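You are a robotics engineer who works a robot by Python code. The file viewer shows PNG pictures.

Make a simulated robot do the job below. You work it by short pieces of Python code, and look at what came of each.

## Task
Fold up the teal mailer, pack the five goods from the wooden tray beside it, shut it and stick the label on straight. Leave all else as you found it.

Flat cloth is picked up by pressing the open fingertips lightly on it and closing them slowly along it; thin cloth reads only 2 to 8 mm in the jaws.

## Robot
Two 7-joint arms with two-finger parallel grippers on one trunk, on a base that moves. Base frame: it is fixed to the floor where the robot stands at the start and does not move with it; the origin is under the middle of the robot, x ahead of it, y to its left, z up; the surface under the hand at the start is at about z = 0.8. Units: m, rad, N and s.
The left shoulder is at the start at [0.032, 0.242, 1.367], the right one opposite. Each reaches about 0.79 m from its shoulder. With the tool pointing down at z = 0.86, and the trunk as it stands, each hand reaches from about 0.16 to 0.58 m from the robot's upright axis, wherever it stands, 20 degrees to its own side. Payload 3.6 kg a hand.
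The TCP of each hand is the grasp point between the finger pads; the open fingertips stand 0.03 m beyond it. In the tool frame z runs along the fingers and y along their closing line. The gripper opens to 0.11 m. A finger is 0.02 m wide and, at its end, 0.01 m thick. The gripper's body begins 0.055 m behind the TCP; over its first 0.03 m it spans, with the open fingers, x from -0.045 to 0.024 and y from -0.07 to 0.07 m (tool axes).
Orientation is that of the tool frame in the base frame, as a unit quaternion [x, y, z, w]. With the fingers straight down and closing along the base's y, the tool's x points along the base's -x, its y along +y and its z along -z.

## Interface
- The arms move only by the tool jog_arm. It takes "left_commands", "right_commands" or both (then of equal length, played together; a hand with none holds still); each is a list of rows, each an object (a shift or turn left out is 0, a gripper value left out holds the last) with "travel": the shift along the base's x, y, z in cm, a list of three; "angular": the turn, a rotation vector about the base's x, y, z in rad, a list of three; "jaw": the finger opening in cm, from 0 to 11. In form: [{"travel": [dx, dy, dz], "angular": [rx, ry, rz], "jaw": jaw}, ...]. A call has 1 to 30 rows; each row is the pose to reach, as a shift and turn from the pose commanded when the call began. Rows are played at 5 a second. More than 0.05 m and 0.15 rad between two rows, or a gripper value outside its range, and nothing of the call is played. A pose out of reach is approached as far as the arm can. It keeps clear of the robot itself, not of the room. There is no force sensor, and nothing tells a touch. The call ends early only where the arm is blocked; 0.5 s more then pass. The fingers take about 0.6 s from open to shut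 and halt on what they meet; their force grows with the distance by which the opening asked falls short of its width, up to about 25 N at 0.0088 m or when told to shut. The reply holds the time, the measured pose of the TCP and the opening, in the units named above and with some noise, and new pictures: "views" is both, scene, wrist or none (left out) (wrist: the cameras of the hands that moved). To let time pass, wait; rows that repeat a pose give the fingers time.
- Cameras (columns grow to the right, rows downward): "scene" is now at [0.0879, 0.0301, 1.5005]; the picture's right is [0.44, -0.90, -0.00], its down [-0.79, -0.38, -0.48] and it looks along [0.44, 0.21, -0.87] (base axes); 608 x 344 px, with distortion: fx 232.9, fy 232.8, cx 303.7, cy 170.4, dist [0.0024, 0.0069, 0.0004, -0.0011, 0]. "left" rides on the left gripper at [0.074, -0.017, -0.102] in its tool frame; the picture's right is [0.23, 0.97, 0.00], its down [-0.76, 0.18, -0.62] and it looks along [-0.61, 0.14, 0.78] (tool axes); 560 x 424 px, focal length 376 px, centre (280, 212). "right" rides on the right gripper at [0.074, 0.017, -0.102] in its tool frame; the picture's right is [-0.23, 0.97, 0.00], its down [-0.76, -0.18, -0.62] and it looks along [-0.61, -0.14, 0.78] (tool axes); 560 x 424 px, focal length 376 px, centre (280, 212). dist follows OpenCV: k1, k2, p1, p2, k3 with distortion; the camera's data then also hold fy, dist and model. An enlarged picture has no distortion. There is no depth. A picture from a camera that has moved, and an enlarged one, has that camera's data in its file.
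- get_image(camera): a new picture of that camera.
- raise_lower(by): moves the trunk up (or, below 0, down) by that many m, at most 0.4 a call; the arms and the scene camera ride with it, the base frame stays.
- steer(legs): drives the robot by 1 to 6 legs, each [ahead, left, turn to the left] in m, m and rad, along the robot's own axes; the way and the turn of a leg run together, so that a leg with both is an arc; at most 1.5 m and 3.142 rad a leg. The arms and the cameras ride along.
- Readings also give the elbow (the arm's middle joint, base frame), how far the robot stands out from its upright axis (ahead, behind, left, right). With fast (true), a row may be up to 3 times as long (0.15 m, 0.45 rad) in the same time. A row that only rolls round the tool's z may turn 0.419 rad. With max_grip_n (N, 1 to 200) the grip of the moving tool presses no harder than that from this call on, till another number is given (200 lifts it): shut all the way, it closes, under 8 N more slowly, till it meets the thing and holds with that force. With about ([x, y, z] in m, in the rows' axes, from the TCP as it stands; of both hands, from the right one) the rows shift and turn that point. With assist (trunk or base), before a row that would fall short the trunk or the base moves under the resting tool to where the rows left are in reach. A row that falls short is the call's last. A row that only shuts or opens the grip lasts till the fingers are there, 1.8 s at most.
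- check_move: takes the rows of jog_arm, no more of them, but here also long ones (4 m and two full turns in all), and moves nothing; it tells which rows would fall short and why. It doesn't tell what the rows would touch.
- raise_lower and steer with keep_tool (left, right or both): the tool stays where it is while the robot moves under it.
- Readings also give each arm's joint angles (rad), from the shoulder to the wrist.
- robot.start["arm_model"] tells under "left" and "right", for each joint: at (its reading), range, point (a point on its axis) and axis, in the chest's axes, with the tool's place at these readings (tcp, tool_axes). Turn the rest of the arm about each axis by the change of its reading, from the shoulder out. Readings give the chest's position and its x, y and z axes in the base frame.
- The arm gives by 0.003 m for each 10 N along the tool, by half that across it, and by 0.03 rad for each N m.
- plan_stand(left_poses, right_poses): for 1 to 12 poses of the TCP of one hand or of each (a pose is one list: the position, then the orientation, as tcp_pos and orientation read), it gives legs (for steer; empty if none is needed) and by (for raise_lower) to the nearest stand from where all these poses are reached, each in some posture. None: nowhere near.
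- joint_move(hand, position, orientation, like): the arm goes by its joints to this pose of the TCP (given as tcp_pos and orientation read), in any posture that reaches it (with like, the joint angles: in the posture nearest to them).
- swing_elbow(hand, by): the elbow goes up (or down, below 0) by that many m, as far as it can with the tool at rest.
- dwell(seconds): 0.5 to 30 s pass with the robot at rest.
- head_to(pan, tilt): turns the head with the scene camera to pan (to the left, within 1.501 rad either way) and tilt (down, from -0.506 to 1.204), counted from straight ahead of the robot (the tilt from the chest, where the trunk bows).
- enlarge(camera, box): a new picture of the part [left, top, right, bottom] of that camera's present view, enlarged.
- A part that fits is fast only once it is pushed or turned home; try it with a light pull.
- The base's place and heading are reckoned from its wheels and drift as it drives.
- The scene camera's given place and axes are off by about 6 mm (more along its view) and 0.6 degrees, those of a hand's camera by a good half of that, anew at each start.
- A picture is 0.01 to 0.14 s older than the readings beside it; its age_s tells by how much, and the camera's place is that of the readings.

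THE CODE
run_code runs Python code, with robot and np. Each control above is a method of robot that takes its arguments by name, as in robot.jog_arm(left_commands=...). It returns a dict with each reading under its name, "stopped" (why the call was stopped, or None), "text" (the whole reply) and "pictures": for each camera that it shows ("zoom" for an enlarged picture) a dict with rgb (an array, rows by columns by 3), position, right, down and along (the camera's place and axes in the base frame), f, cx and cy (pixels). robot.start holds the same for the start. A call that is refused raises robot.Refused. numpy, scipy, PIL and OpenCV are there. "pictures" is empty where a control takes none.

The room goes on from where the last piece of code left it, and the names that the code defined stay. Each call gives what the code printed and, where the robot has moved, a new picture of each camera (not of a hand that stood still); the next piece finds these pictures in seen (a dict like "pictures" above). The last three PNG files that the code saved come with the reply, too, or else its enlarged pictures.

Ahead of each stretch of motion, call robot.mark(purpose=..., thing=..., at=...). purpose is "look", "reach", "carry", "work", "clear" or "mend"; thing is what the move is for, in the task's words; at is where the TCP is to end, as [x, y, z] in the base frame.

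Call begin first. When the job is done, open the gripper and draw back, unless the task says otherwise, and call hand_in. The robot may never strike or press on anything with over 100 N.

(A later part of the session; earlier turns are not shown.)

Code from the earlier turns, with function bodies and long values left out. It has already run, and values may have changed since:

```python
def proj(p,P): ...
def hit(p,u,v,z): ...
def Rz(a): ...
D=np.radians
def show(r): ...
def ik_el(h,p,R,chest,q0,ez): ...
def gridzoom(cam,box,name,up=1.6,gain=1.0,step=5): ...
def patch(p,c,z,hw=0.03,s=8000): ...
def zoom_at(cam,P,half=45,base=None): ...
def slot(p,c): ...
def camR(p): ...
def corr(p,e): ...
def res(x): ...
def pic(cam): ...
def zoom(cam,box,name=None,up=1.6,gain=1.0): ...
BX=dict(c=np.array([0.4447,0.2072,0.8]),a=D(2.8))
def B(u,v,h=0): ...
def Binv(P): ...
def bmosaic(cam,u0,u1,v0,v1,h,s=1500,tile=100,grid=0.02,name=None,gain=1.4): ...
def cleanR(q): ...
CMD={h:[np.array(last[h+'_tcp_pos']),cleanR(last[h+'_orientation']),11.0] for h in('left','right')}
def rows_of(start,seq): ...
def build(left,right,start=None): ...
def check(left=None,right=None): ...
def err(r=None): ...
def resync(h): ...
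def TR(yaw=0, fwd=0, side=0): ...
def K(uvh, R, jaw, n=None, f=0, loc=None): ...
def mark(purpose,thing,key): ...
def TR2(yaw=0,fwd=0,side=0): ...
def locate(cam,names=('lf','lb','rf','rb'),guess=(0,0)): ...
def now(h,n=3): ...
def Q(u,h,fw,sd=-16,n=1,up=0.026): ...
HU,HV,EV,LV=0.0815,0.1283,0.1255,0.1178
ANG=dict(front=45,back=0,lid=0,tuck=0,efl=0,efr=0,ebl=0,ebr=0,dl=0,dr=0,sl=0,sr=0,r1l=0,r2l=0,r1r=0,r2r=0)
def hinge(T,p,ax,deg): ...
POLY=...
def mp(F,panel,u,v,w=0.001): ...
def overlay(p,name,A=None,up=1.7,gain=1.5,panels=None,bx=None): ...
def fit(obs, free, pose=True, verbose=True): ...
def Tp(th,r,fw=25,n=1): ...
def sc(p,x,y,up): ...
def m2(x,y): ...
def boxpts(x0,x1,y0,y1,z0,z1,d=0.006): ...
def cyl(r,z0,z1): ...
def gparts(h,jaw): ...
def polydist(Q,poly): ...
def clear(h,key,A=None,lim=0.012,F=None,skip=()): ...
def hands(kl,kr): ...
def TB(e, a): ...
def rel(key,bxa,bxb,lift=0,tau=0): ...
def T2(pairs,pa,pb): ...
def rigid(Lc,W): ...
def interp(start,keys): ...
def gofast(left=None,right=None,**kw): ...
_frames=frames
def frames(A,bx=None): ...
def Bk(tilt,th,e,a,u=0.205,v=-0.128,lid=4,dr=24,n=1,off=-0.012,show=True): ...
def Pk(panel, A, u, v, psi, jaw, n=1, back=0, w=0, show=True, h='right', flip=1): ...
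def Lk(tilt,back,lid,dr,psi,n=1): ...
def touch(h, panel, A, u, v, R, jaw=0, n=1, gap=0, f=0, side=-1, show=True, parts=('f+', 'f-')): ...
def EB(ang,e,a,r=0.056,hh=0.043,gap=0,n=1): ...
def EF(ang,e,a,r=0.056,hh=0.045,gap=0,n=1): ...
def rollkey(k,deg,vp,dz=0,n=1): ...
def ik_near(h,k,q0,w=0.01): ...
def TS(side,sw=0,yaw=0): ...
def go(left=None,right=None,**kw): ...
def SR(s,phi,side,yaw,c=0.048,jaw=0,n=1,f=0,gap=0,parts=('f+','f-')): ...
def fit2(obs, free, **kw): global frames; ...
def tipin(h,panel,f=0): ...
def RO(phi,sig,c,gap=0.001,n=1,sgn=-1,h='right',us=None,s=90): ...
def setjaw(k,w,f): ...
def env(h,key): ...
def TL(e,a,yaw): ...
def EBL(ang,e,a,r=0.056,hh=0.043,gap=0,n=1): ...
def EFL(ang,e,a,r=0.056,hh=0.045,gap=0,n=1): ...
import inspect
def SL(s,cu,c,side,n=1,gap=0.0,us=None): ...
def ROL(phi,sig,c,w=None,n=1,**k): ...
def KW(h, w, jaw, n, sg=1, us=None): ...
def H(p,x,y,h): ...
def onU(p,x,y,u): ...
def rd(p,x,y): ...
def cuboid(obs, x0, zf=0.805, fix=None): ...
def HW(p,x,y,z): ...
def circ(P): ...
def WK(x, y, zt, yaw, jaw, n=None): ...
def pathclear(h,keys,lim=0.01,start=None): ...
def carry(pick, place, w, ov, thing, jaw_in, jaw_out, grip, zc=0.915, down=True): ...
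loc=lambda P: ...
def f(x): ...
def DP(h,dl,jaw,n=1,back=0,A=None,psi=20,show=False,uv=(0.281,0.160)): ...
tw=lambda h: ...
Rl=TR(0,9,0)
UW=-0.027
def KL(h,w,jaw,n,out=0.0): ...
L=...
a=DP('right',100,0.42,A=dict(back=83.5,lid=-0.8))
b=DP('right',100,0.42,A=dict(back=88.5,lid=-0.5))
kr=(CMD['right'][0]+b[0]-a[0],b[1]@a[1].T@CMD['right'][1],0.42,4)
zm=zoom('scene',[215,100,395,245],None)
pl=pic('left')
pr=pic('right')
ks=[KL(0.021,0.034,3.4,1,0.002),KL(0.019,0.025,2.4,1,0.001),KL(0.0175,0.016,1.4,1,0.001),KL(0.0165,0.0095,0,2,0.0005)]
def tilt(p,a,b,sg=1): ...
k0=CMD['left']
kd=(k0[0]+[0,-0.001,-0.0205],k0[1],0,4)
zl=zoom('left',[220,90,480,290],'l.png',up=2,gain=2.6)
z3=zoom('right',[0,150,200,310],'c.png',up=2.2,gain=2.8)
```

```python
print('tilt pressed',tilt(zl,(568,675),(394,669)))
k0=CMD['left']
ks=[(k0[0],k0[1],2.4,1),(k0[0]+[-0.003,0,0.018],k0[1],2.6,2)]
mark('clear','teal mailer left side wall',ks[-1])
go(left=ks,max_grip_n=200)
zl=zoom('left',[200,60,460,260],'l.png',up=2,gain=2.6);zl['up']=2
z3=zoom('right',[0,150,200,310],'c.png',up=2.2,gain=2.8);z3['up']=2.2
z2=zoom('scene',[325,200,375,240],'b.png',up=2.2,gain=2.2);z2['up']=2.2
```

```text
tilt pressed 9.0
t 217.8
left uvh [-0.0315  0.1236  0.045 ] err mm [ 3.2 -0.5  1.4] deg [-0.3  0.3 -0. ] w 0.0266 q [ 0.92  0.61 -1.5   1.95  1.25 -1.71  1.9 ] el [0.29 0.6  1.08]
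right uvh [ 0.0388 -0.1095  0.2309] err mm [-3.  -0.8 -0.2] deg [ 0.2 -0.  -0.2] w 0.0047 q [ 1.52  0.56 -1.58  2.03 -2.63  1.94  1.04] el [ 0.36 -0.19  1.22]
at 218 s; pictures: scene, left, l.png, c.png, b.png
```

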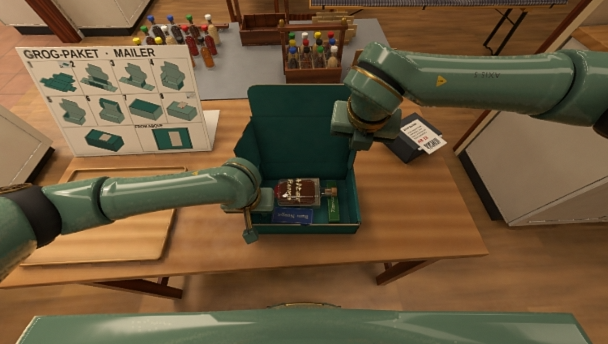

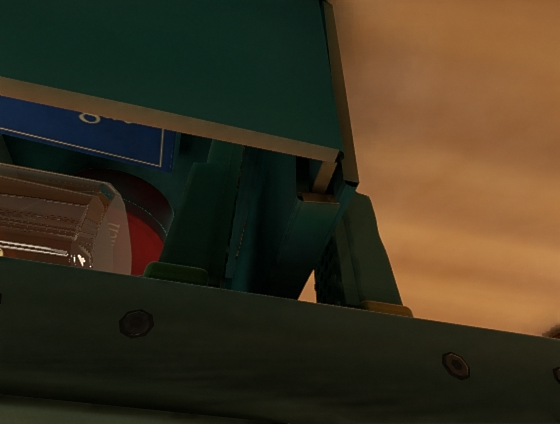

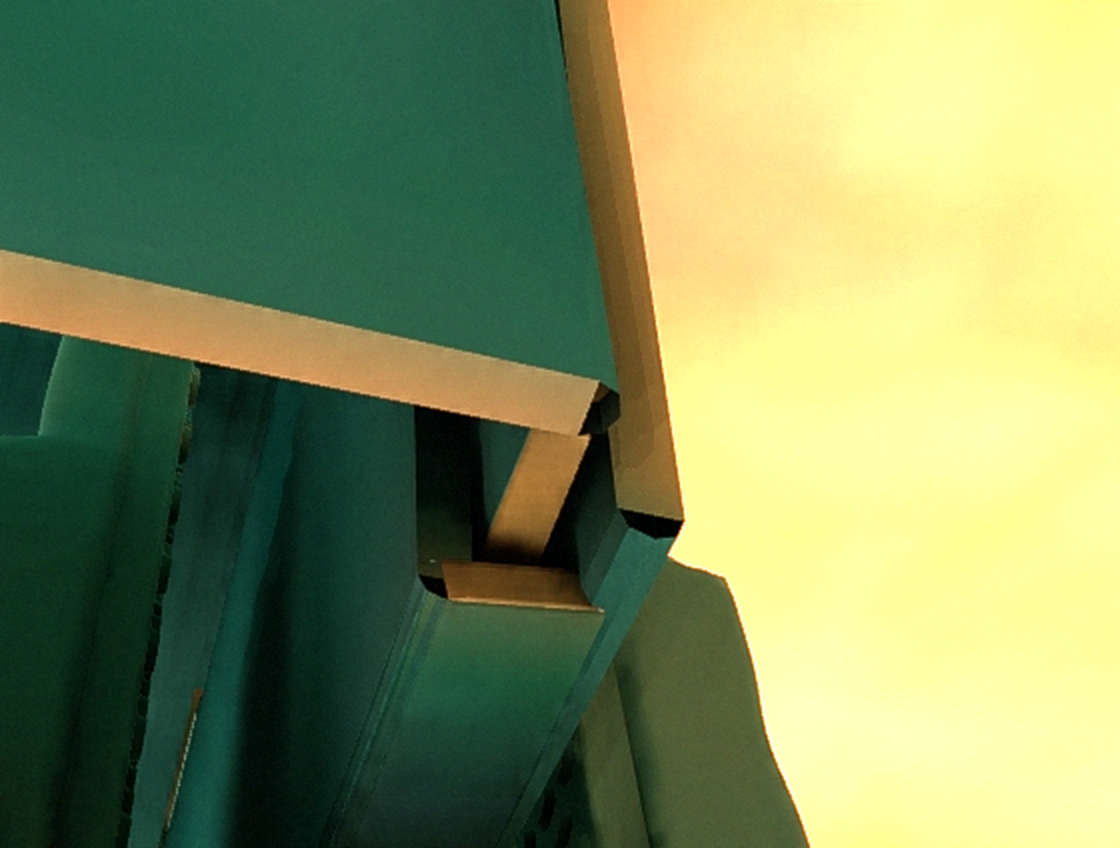

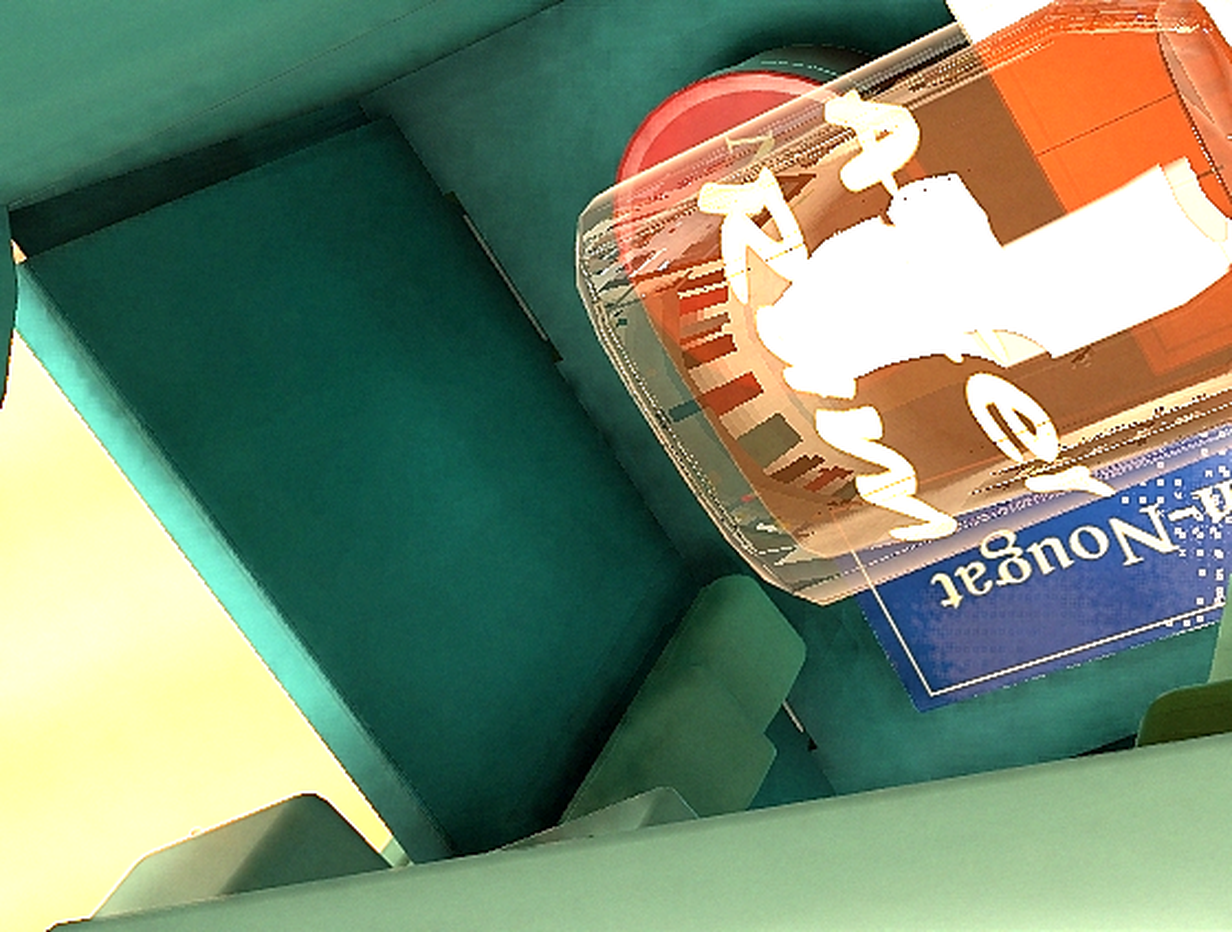

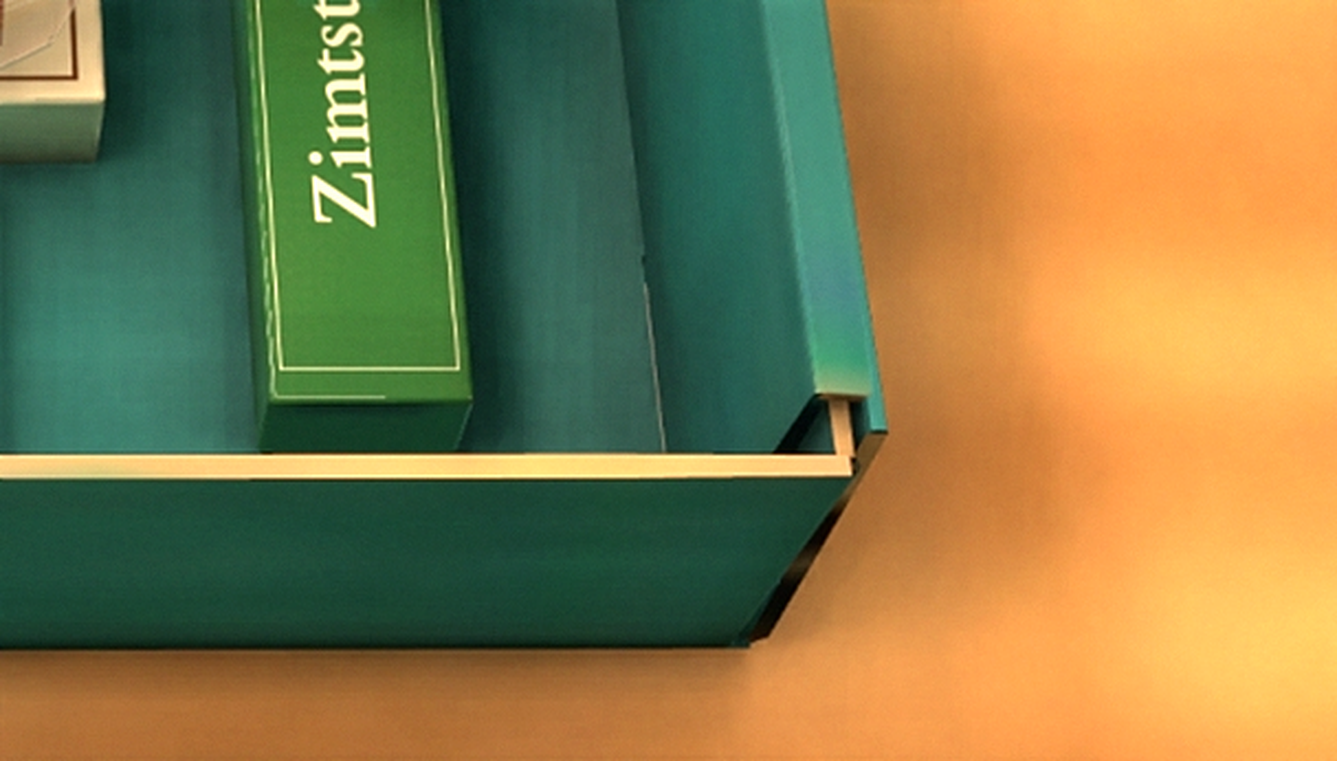

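```python
print('tilt now',tilt(zl,(603,610),(450,599)))
zq=zoom('scene',[215,70,395,245],'s.png',up=2.4,gain=1.8);zq['up']=2.4
zr=zoom('right',[140,0,340,130],'r.png',up=2,gain=2.2);zr['up']=2
```

```text
tilt now 9.0
at 218 s; pictures: s.png, r.png
```

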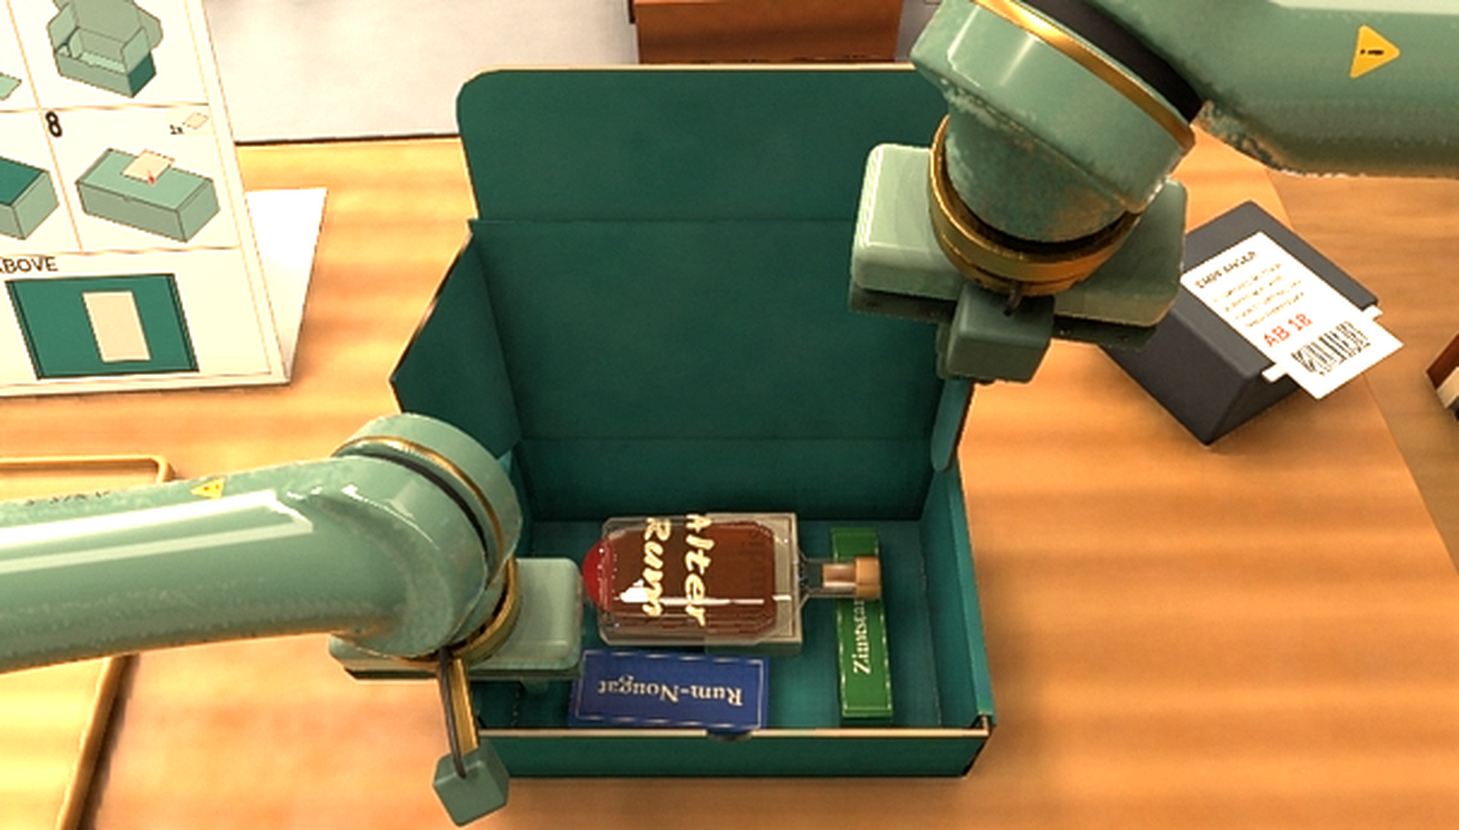

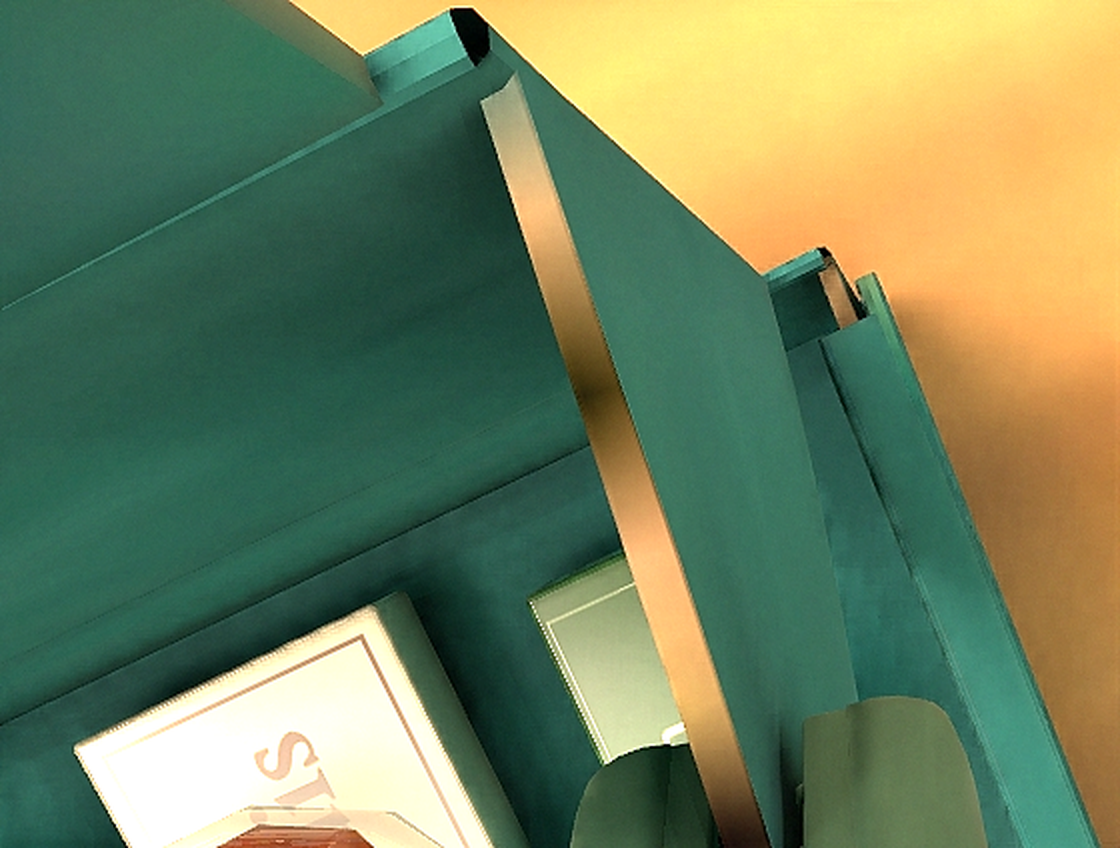

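```python
ANG.update(r1l=81,r2l=98,sl=89.5,r1r=80,r2r=99,back=85.5,lid=3,dl=62,dr=98)
for UL in(0.321,0.325,0.323):
    obs=[(zq,470,220,'lid',UL,0.1178),(zq,392,381,'dl',0.2905,0.191),(zq,500,69,'tuck',0.4,0.092),(zq,988,732,'front',-0.1647,-EV),(zq,994,724,'sr',-0.083,-0.212),(zr,471,36,'lid',UL,-0.1178),(zr,823,258,'back',0.164,-EV),(zr,867,284,'sr',0.083,-0.212),(zl,592,407,'front',-0.1647,EV),(zl,652,518,'sl',-0.083,0.212),(zr,500,88,'dr',0.3165,-0.1178)]
    fit(obs,['back','lid','dl','front','tuck'])
def TP(tau,jaw,n=1,back=0,A=None,show=False):
    A2=dict(A or {});A2['tuck']=tau
    return Pk('tuck',A2,0.371,0.055,-135,jaw,n,back=back,show=show,h='left',flip=1)
At=dict(back=85.5,lid=2,dr=60)
for t in(0,40,70,100):TP(t,0.42,A=At,show=True)
L1=[K((-0.032,0.124,0.11),Rl,2.8),K((-0.015,0.125,0.24),TR(-35,4,-15),3.4),K((0.04,0.11,0.345),TR(-75,0,-38),3.4),TP(0,3.4,None,back=0.06,A=dict(back=84,lid=0))]
print(pathclear('left',L1))
check(left=L1+[TP(t,0.42,A=At) for t in(0,25,50,75,100)])
```

```text
c [0.4318 0.1952 0.8   ] a -0.86 {'back': 85.6, 'lid': 1.7, 'dl': 63.7, 'front': 86.0, 'tuck': -1.9} res mm [2.6 1.3 0.4 0.1 0.4 1.2 0.2 1.  1.1 0.4 1.6]
c [0.4317 0.195  0.8   ] a -0.81 {'back': 85.6, 'lid': 2.0, 'dl': 63.3, 'front': 86.0, 'tuck': -2.9} res mm [0.3 0.5 0.5 0.2 0.4 1.  0.1 0.9 0.8 0.6 0.8]
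c [0.4318 0.1951 0.8   ] a -0.84 {'back': 85.6, 'lid': 1.8, 'dl': 63.5, 'front': 86.0, 'tuck': -2.4} res mm [1.4 0.9 0.5 0.1 0.4 1.1 0.1 1.  1.  0.5 1.2]
[0.097 0.055 0.29 ] [-0.04 -0.71 -0.71] {} hands 90
[0.066 0.055 0.28 ] [ 0.42 -0.71 -0.56] {} hands 84
[0.051 0.055 0.26 ] [ 0.64 -0.72 -0.27] {} hands 83
[0.047 0.055 0.236] [ 0.69 -0.72  0.09] {} hands 86
{'f+:sl': 8, 'f+:r1l': 8, 'f-:r2l': 9}
34 rows; every row is in reach
at 218 s; pictures: scene
```

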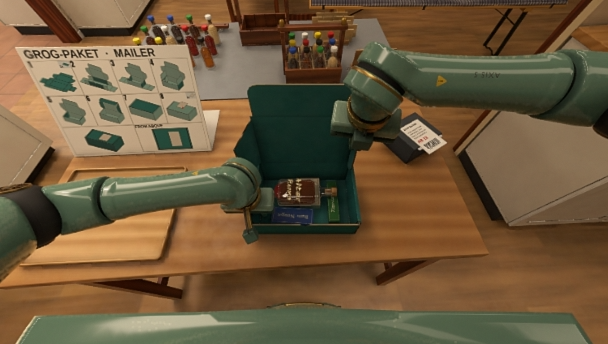

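```python
src=inspect.getsource(_frames)
exec(src.replace('def frames','def _frames').replace('[0.323,0,0]','[0.3255,0,0]'))
POLY['lid']=[(0.164,-0.1178),(0.3255,-0.1178),(0.3255,0.1178),(0.164,0.1178)]
POLY['tuck']=[(0.3255 if a==0.323 else a,b) for a,b in POLY['tuck']]
def LA(alpha,back=88,**k):   # lid's angle over the level
    return dict(back=back,lid=180-back-alpha,**k)
RdL=TR(-90,0,-52);RdR=TR(-180,0,52)
def DT(h,alpha,dl,n=1,gap=0,back=88,show=False,tuck=55,uv=(0.283,0.153)):
    A=LA(alpha,back,dl=dl,dr=dl,tuck=tuck)
    return touch(h,'dl' if h=='left' else 'dr',A,uv[0],uv[1] if h=='left' else -uv[1],RdL if h=='left' else RdR,0,n,gap=gap,show=show)
for h in('left','right'):
    for al,dl in((96,60),(94,93),(70,93),(42,93)):DT(h,al,dl,show=True)
Rtop=TR(-90,0,-20)
def LT(alpha,n=1,gap=0,show=False,tuck=55,uv=(0.285,0.05),back=88):return touch('left','lid',LA(alpha,back,dl=89,dr=89,tuck=tuck),uv[0],uv[1],Rtop,0,n,gap=gap,show=show)
for al in(42,33,20,0):LT(al,show=True,tuck=55 if al>25 else 90)
def RTk(yaw,fwd,side):return TR(yaw,fwd,side)
Rtk=TR(-180,38,35);print(Rtk[:,2],Rtk[:,0])
def TT(alpha,tau,n=1,gap=0,show=False,uv=(0.358,-0.05),back=88):return touch('right','tuck',LA(alpha,back,dl=89,dr=89,tuck=tau),uv[0],uv[1],Rtk,0,n,gap=gap,show=show)
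for al,t in((33,55),(33,80),(32,104),(21,104)):
    k=TT(al,t,show=True);print('hands',hands(LT(al),k))
    F=frames(dict(ANG,**LA(al,tuck=t)));print('  tuck tip',Binv(mp(F,'tuck',0.4,0,0)).round(4),'front top',Binv(mp(F,'front',-0.1647,0.05,0.0011)).round(4))
for h,ks in(('right',[DT('right',96,60),DT('right',42,93),TT(33,55),TT(21,104)]),('left',[DT('left',96,60),DT('left',42,93),LT(42),LT(0)])):
    print(robot.check_move(**{h+'_commands':rows_of(CMD[h],[k[:3] for k in ks])})['text'])
```

```text
{'back': 88, 'lid': -4, 'dl': 60, 'dr': 60, 'tuck': 55} [0.072 0.146 0.204] off 0.012 {}
{'back': 88, 'lid': -2, 'dl': 93, 'dr': 93, 'tuck': 55} [0.057 0.124 0.205] off 0.008 {}
{'back': 88, 'lid': 22, 'dl': 93, 'dr': 93, 'tuck': 55} [0.01  0.124 0.183] off 0.008 {}
{'back': 88, 'lid': 50, 'dl': 93, 'dr': 93, 'tuck': 55} [-0.028  0.124  0.137] off 0.008 {}
{'back': 88, 'lid': -4, 'dl': 60, 'dr': 60, 'tuck': 55} [ 0.072 -0.146  0.204] off 0.012 {}
{'back': 88, 'lid': -2, 'dl': 93, 'dr': 93, 'tuck': 55} [ 0.057 -0.124  0.205] off 0.008 {}
{'back': 88, 'lid': 22, 'dl': 93, 'dr': 93, 'tuck': 55} [ 0.01  -0.124  0.183] off 0.008 {}
{'back': 88, 'lid': 50, 'dl': 93, 'dr': 93, 'tuck': 55} [-0.028 -0.124  0.137] off 0.008 {}
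{'back': 88, 'lid': 50, 'dl': 89, 'dr': 89, 'tuck': 55} [0.001 0.05  0.172] off 0.01 {}
{'back': 88, 'lid': 59, 'dl': 89, 'dr': 89, 'tuck': 55} [-0.012  0.05   0.157] off 0.009 {}
{'back': 88, 'lid': 72, 'dl': 89, 'dr': 89, 'tuck': 90} [-0.027  0.05   0.132] off 0.008 {}
{'back': 88, 'lid': 92, 'dl': 89, 'dr': 89, 'tuck': 90} [-0.037  0.05   0.088] off 0.004 {}
[ 0.62218363  0.4429633  -0.64550062] [ 0.7827803  -0.36457644  0.50432036]
{'back': 88, 'lid': 59, 'dl': 89, 'dr': 89, 'tuck': 55} [-0.084 -0.05   0.167] off 0.008 {}
hands 103
  tuck tip [-0.1201  0.      0.1435] front top [-0.0862  0.05    0.0841]
{'back': 88, 'lid': 59, 'dl': 89, 'dr': 89, 'tuck': 80} [-0.079 -0.05   0.153] off 0.007 {}
hands 98
  tuck tip [-0.1019 -0.      0.1169] front top [-0.0862  0.05    0.0841]
{'back': 88, 'lid': 60, 'dl': 89, 'dr': 89, 'tuck': 104} [-0.071 -0.05   0.141] off 0.009 {}
hands 95
  tuck tip [-0.0756 -0.      0.0982] front top [-0.0862  0.05    0.0841]
{'back': 88, 'lid': 71, 'dl': 89, 'dr': 89, 'tuck': 104} [-0.079 -0.05   0.11 ] off 0.009 {}
hands 94
  tuck tip [-0.0755  0.      0.0674] front top [-0.0862  0.05    0.0841]
right hand would fall short: row 3, 4 (row 3: joint 4, 5 at its end (1 is at the shoulder); short by 0.047 m and 0.279 rad; another posture of the arm reaches the last pose; with assist the robot looks for a place from which the rows are in reach)
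every row is in reach
at 218 s; pictures: scene
```

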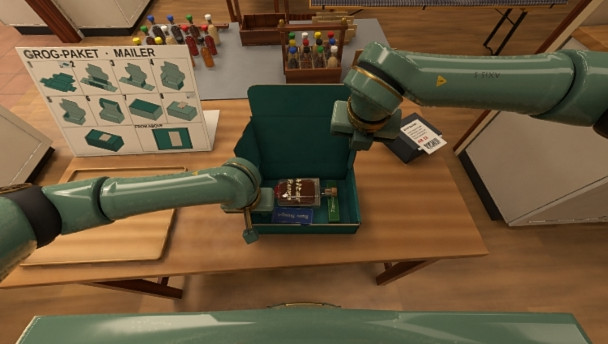

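```python
Rtop=TR(-180,-8,15)
def LT(alpha,n=1,gap=0,show=False,tuck=55,uv=(0.285,-0.05),back=88):return touch('right','lid',LA(alpha,back,dl=89,dr=89,tuck=tuck),uv[0],uv[1],Rtop,0,n,gap=gap,show=show)
Rtk=TR(-75,36,-38)
def TT(alpha,tau,n=1,gap=0,show=False,uv=(0.358,0.05),back=88):return touch('left','tuck',LA(alpha,back,dl=89,dr=89,tuck=tau),uv[0],uv[1],Rtk,0,n,gap=gap,show=show)
print(Rtk[:,2],Rtk[:,0])
for al in(42,33,20,0):LT(al,show=True,tuck=55 if al>25 else 90)
for al,t in((33,55),(33,80),(32,104),(21,104)):
    k=TT(al,t,show=True);print('hands',hands(k,LT(al)))
for h,ks in(('right',[DT('right',96,60),DT('right',70,93),DT('right',42,93),LT(42),LT(0)]),('left',[DT('left',96,60),DT('left',42,93),TT(33,55),TT(21,104)])):
    print(robot.check_move(**{h+'_commands':rows_of(CMD[h],[k[:3] for k in ks])})['text'])
```

```text
[ 0.58046343 -0.5065945  -0.63751409] [-0.19963815  0.67048023 -0.71456341]
{'back': 88, 'lid': 50, 'dl': 89, 'dr': 89, 'tuck': 55} [ 0.    -0.05   0.171] off 0.009 {}
{'back': 88, 'lid': 59, 'dl': 89, 'dr': 89, 'tuck': 55} [-0.013 -0.05   0.156] off 0.007 {}
{'back': 88, 'lid': 72, 'dl': 89, 'dr': 89, 'tuck': 90} [-0.027 -0.05   0.13 ] off 0.006 {}
{'back': 88, 'lid': 92, 'dl': 89, 'dr': 89, 'tuck': 90} [-0.037 -0.05   0.088] off 0.005 {}
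{'back': 88, 'lid': 59, 'dl': 89, 'dr': 89, 'tuck': 55} [-0.084  0.05   0.166] off 0.007 {}
hands 103
{'back': 88, 'lid': 59, 'dl': 89, 'dr': 89, 'tuck': 80} [-0.079  0.05   0.153] off 0.008 {}
hands 100
{'back': 88, 'lid': 60, 'dl': 89, 'dr': 89, 'tuck': 104} [-0.07   0.05   0.141] off 0.008 {}
hands 95
{'back': 88, 'lid': 71, 'dl': 89, 'dr': 89, 'tuck': 104} [-0.08  0.05  0.11] off 0.01 {}
hands 95
every row is in reach
left hand would fall short: row 3 (row 3: joint 4 at its end (1 is at the shoulder); short by 0.027 m and 0.175 rad; another posture of the arm reaches the last pose; with assist the robot looks for a place from which the rows are in reach)
at 218 s; pictures: scene
```

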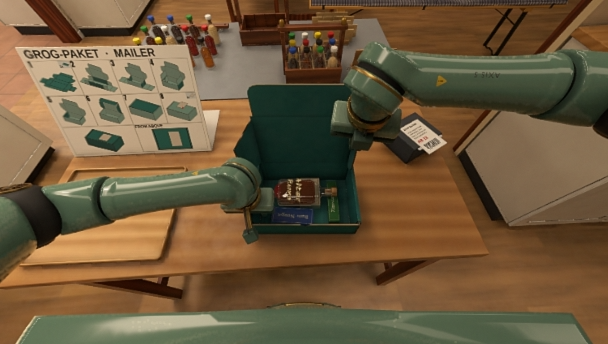

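```python
for (yw,fw,sd,vv) in((-60,22,-25,0.03),(-75,20,-35,0.02),(-45,25,-15,0.02),(-20,22,-10,0.02)):
    Rtk=TR(yw,fw,sd);uv=(0.358,vv)
    ks=[DT('left',96,60),DT('left',42,93),TT(33,55,uv=uv,gap=0.02),TT(33,55,uv=uv),TT(32,104,uv=uv),TT(21,104,uv=uv,show=True),TT(21,90,uv=uv,gap=0.03)]
    print(yw,fw,sd,robot.check_move(left_commands=rows_of(CMD['left'],[k[:3] for k in ks]))['text'][:150],hands(ks[4],LT(32)),hands(ks[5],LT(21)))
```

```text
{'back': 88, 'lid': 71, 'dl': 89, 'dr': 89, 'tuck': 104} [-0.083  0.03   0.111] off 0.013 {'f+:lid': 8}
-60 22 -25 left hand would fall short: row 3 (row 3: joint 4 at its end (1 is at the shoulder); short by 0.019 m and 0.105 rad; the last pose is in reach with th 69 69
{'back': 88, 'lid': 71, 'dl': 89, 'dr': 89, 'tuck': 104} [-0.082  0.02   0.11 ] off 0.012 {'f+:lid': 7}
-75 20 -35 left hand would fall short: row 3 (row 3: joint 4 at its end (1 is at the shoulder); short by 0.011 m and 0.035 rad; another posture of the arm reache 68 69
{'back': 88, 'lid': 71, 'dl': 89, 'dr': 89, 'tuck': 104} [-0.083  0.02   0.111] off 0.013 {'f+:lid': 10}
-45 25 -15 left hand would fall short: row 3, 7 (row 3: the arm would meet the robot's body; short by 0.005 m and 0.035 rad; the last pose is in reach with the t 57 57
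{'back': 88, 'lid': 71, 'dl': 89, 'dr': 89, 'tuck': 104} [-0.083  0.02   0.111] off 0.012 {'f+:lid': 12}
-20 22 -10 left hand would fall short: row 3, 4, 7 (row 3: the arm would meet the robot's body; short by 0.011 m and 0.105 rad; the last pose is in reach with th 49 49
at 218 s; pictures: scene
```

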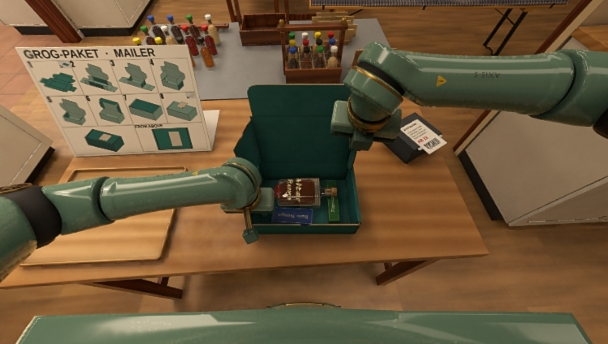

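```python
for (yw,fw,sd,vv) in((-30,14,-40,0.0),(-60,15,-45,0.0),(-30,18,-50,0.0),(-60,20,-52,-0.01),(0,20,-52,0.0),(-90,22,-55,0.0)):
    Rtk=TR(yw,fw,sd);uv=(0.358,vv)
    ks=[DT('left',96,60),DT('left',42,93),TT(33,55,uv=uv,gap=0.015),TT(33,55,uv=uv),TT(32,104,uv=uv),TT(21,104,uv=uv,show=True),TT(21,90,uv=uv,gap=0.02)]
    print(yw,fw,sd,robot.check_move(left_commands=rows_of(CMD['left'],[k[:3] for k in ks]))['text'][:150],hands(ks[4],LT(32)),hands(ks[5],LT(21)))
```

```text
{'back': 88, 'lid': 71, 'dl': 89, 'dr': 89, 'tuck': 104} [-0.084  0.     0.111] off 0.014 {'f+:lid': 11, 'body:lid': 2, 'body:tuck': 2}
-30 14 -40 every row is in reach 57 56
{'back': 88, 'lid': 71, 'dl': 89, 'dr': 89, 'tuck': 104} [-0.084 -0.     0.111] off 0.013 {'f+:lid': 8, 'body:lid': 0, 'body:tuck': 0, 'body:dl': 7}
-60 15 -45 every row is in reach 56 57
{'back': 88, 'lid': 71, 'dl': 89, 'dr': 89, 'tuck': 104} [-0.084  0.     0.111] off 0.014 {'body:lid': -1, 'body:tuck': -1, 'body:dl': 7}
-30 18 -50 every row is in reach 58 57
{'back': 88, 'lid': 71, 'dl': 89, 'dr': 89, 'tuck': 104} [-0.083 -0.01   0.111] off 0.013 {'f+:lid': 12, 'body:lid': 0, 'body:tuck': 0}
-60 20 -52 every row is in reach 50 51
{'back': 88, 'lid': 71, 'dl': 89, 'dr': 89, 'tuck': 104} [-0.081  0.     0.11 ] off 0.011 {}
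0 20 -52 every row is in reach 55 54
{'back': 88, 'lid': 71, 'dl': 89, 'dr': 89, 'tuck': 104} [-0.081 -0.     0.11 ] off 0.011 {'f+:lid': 10, 'body:lid': 3, 'body:tuck': 3}
-90 22 -55 every row is in reach 56 54
at 218 s; pictures: scene
```

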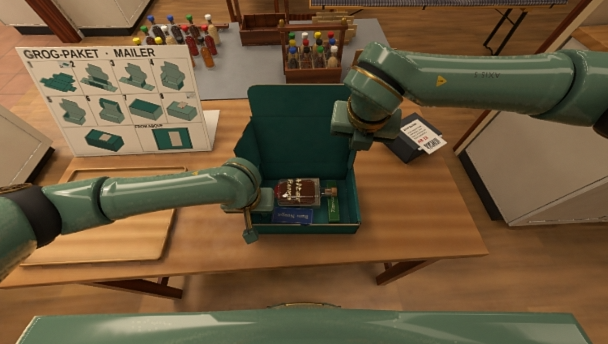

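```python
for (yw,fw,sd,vv) in((-90,28,-55,0.0),(-90,30,-58,-0.01),(-100,28,-55,0.0)):
    Rtk=TR(yw,fw,sd);uv=(0.358,vv)
    ks=[DT('left',96,60),DT('left',42,93),TT(33,55,uv=uv,gap=0.015),TT(33,55,uv=uv),TT(32,104,uv=uv,show=True),TT(21,104,uv=uv,show=True),TT(21,90,uv=uv,gap=0.02)]
    print(yw,fw,sd,robot.check_move(left_commands=rows_of(CMD['left'],[k[:3] for k in ks]))['text'][:150],hands(ks[4],LT(32)),hands(ks[5],LT(21)))
```

```text
{'back': 88, 'lid': 60, 'dl': 89, 'dr': 89, 'tuck': 104} [-0.073 -0.     0.142] off 0.011 {'body:lid': 11, 'body:tuck': 11}
{'back': 88, 'lid': 71, 'dl': 89, 'dr': 89, 'tuck': 104} [-0.081  0.     0.11 ] off 0.01 {'body:lid': 6, 'body:tuck': 6}
-90 28 -55 every row is in reach 56 55
{'back': 88, 'lid': 60, 'dl': 89, 'dr': 89, 'tuck': 104} [-0.073 -0.01   0.142] off 0.011 {'body:lid': 7, 'body:tuck': 7}
{'back': 88, 'lid': 71, 'dl': 89, 'dr': 89, 'tuck': 104} [-0.081 -0.01   0.11 ] off 0.01 {'body:lid': 2, 'body:tuck': 2}
-90 30 -58 every row is in reach 50 48
{'back': 88, 'lid': 60, 'dl': 89, 'dr': 89, 'tuck': 104} [-0.074 -0.     0.142] off 0.012 {}
{'back': 88, 'lid': 71, 'dl': 89, 'dr': 89, 'tuck': 104} [-0.082 -0.     0.11 ] off 0.012 {}
-100 28 -55 every row is in reach 57 55
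at 218 s; pictures: scene
```

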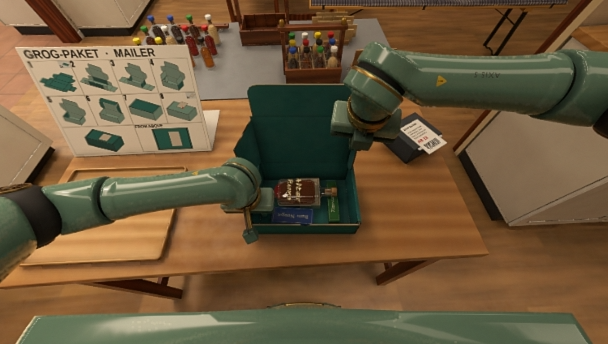

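```python
Rtk=TR(-100,28,-55)
k0=CMD['right'];kp=DT('right',96,60,None,gap=0.014,back=84.5)
Rk=[(k0[0]+[0.002,-0.004,0.008],k0[1],2.0,1),(k0[0]+[0.006,-0.03,0.042],TR(-185,8,10),2.0,2),K((0.07,-0.185,0.24),TR(-180,0,38),0,None),kp]
ANG.update(back=84.5,lid=0,tuck=-2,dr=60)
print(pathclear('right',Rk[2:],start=list(Rk[1][:3])))
L1=[K((-0.032,0.124,0.11),Rl,2.8),K((-0.015,0.125,0.24),TR(-35,4,-15),3.4),K((0.04,0.11,0.345),TR(-75,0,-38),3.4),TP(-2,3.4,None,back=0.06)]
print(pathclear('left',L1))
mark('reach','teal mailer tuck flap',TP(0,3.4))
go(left=L1,right=Rk)
zq=zoom('scene',[205,60,405,245],None);overlay(zq,'s.png',up=2.4,gain=1.8)
pl=pic('left');overlay(pl,'l.png',up=2,gain=1.6);pr=pic('right');overlay(pr,'r.png',up=2,gain=1.6)
```

```text
{}
{'f+:sl': 8, 'f+:r1l': 8, 'f-:r2l': 9}
t 222.2
left uvh [0.1221 0.1201 0.3533] err mm [3.  1.5 1.2] deg [-0.1  0.3  0.3] w 0.0342 q [ 1.24  0.53 -0.76  1.43  2.4  -1.95 -0.08] el [0.35 0.58 1.17]
right uvh [ 0.0839 -0.1821  0.2222] err mm [-0.4 -0.8  0.4] deg [-0.   0.1 -0.4] w 0.0 q [ 1.    0.92 -1.01  1.63 -1.52  1.32  0.06] el [ 0.25 -0.27  1.14]
at 222 s; pictures: scene, right, left, s.png, l.png, r.png
```

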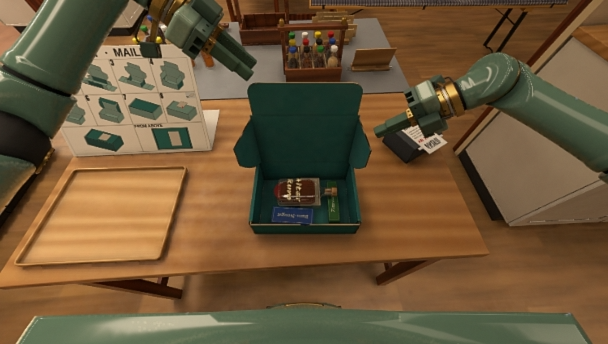

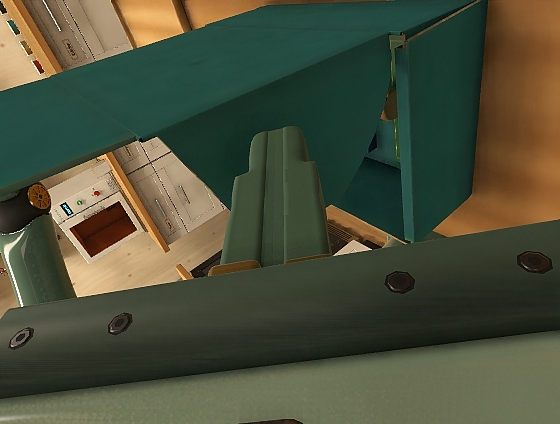

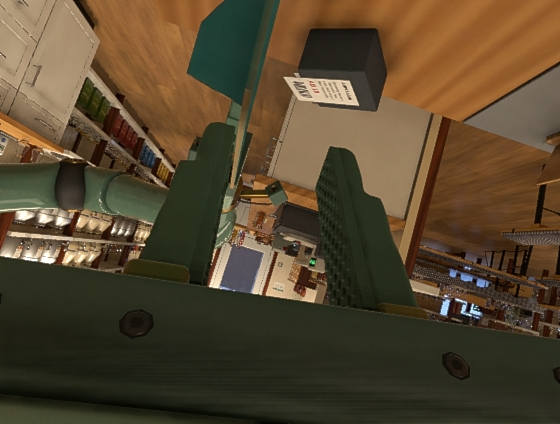

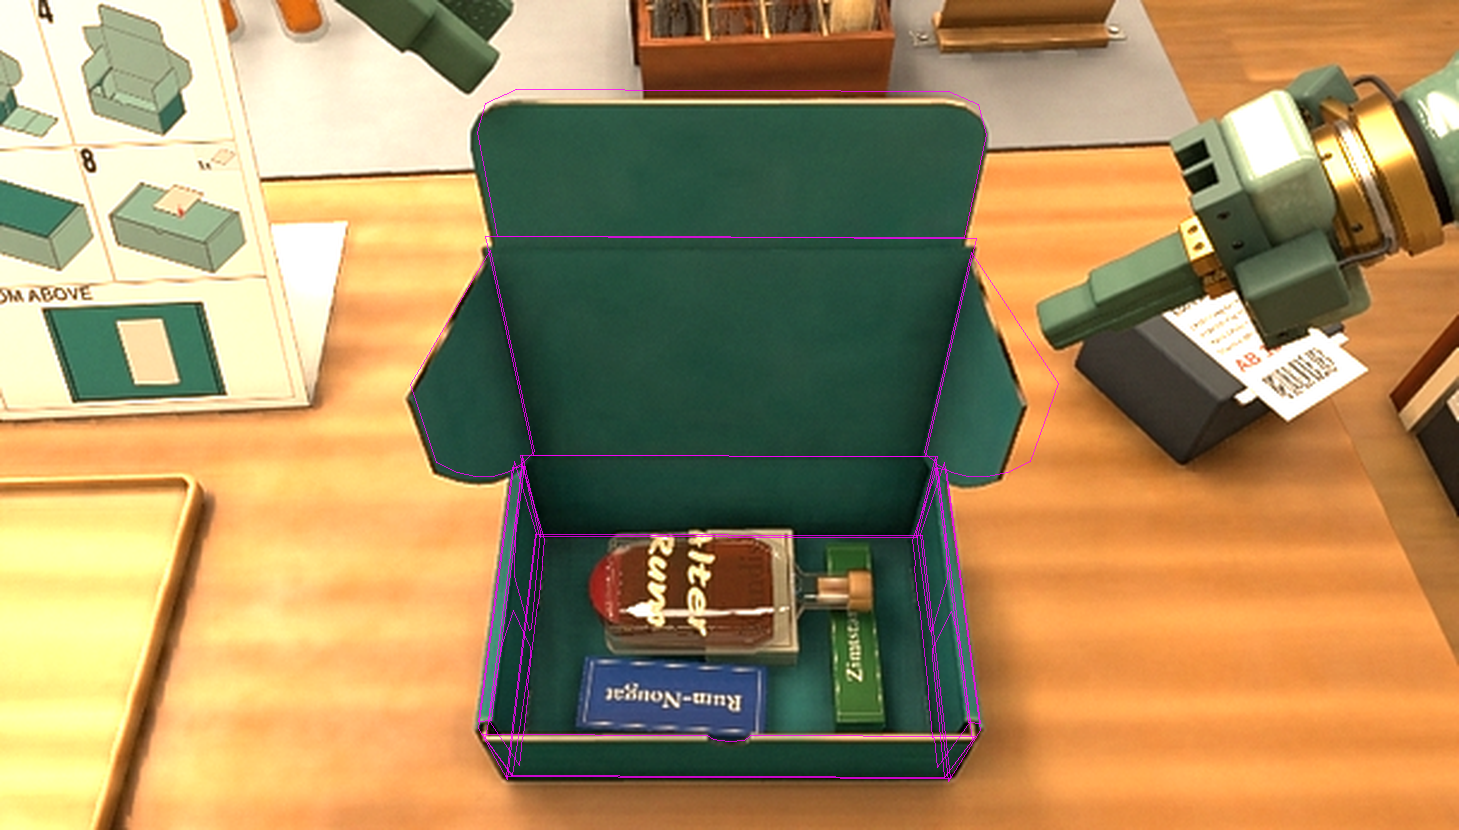

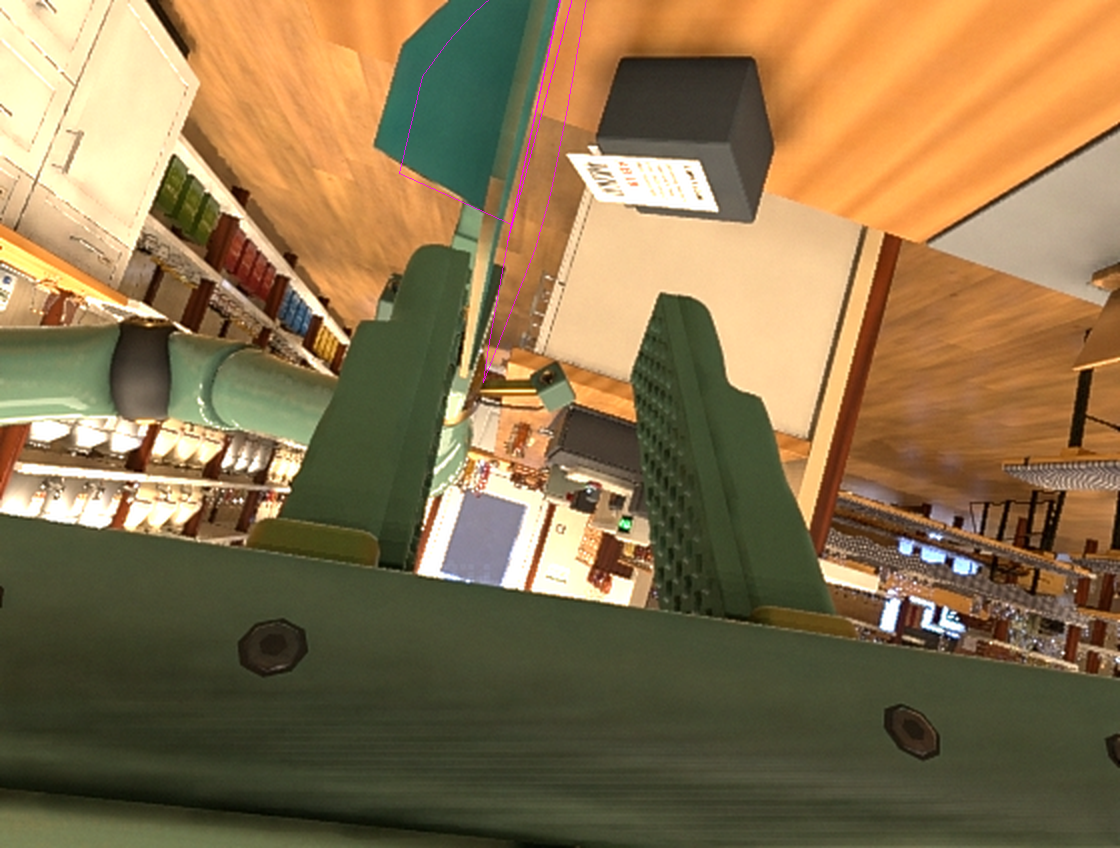

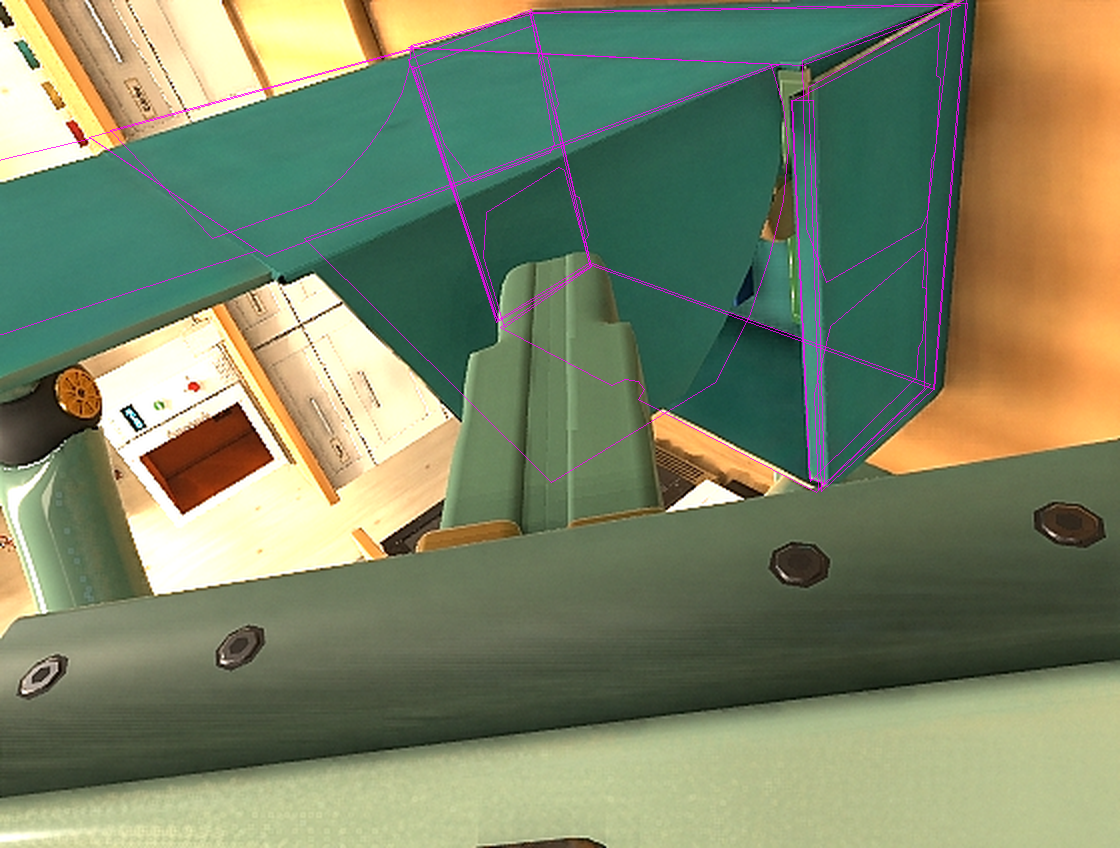

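```python
obs=[(zq,484,247,'lid',0.3255,0.1178),(zq,975,249,'lid',0.3255,-0.1178),(zq,409,399,'dl',0.2905,0.191),(zq,1024,405,'dr',0.2905,-0.191),(zq,513,100,'tuck',0.4,0.092),(zq,946,101,'tuck',0.4,-0.092),(pr,279,277,'lid',0.3255,-0.1178),(pl,375,146,'dr',0.2905,-0.191),(pr,806,68,'back',0.164,-EV),(zq,484,737,'front',-0.1647,EV),(zq,976,738,'front',-0.1647,-EV),(pr,818,487,'front',-0.1647,-EV)]
fit(obs,['back','lid','dl','dr','tuck'])
t0=ANG['tuck']
ks=[TP(t0,3.4,1,back=0.035),TP(t0,2.6,1),TP(0,0.42,1)]+[TP(t,0.42,2) for t in(15,30,45,60,75,90,102)]
print(pathclear('left',ks[:2]),clear('left',ks[-1],dict(tuck=102),skip=('tuck',)))
mark('work','teal mailer tuck flap',ks[-1])
go(left=ks)
A1=dict(ANG,tuck=99)
zq=zoom('scene',[205,60,405,245],None);overlay(zq,'s.png',A=A1,up=2.4,gain=1.8)
pr=pic('right');overlay(pr,'r.png',A=A1,up=2,gain=1.6)
```

```text
c [0.4316 0.1952 0.8   ] a -0.48 {'back': 85.2, 'lid': 1.3, 'dl': 63.6, 'dr': 75.0, 'tuck': -4.1} res mm [0.9 1.5 0.2 0.6 0.3 1.1 1.4 1.1 1.6 0.4 1.1 2.2]
{} {}
t 226.1
left uvh [0.0316 0.0748 0.2363] err mm [-0.6 -1.4  1.8] deg [-0.3 -0.3 -0.1] w 0.0049 q [ 0.13  0.6  -0.63  2.1   0.6  -0.06 -1.74] el [0.12 0.6  1.  ]
right uvh [ 0.0815 -0.1825  0.2233] err mm [-1.9 -0.6  1.5] deg [-0.  -0.  -0.4] w 0.0 q [ 0.99  0.92 -1.01  1.63 -1.52  1.32  0.06] el [ 0.25 -0.28  1.14]
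at 226 s; pictures: scene, left, s.png, r.png
```

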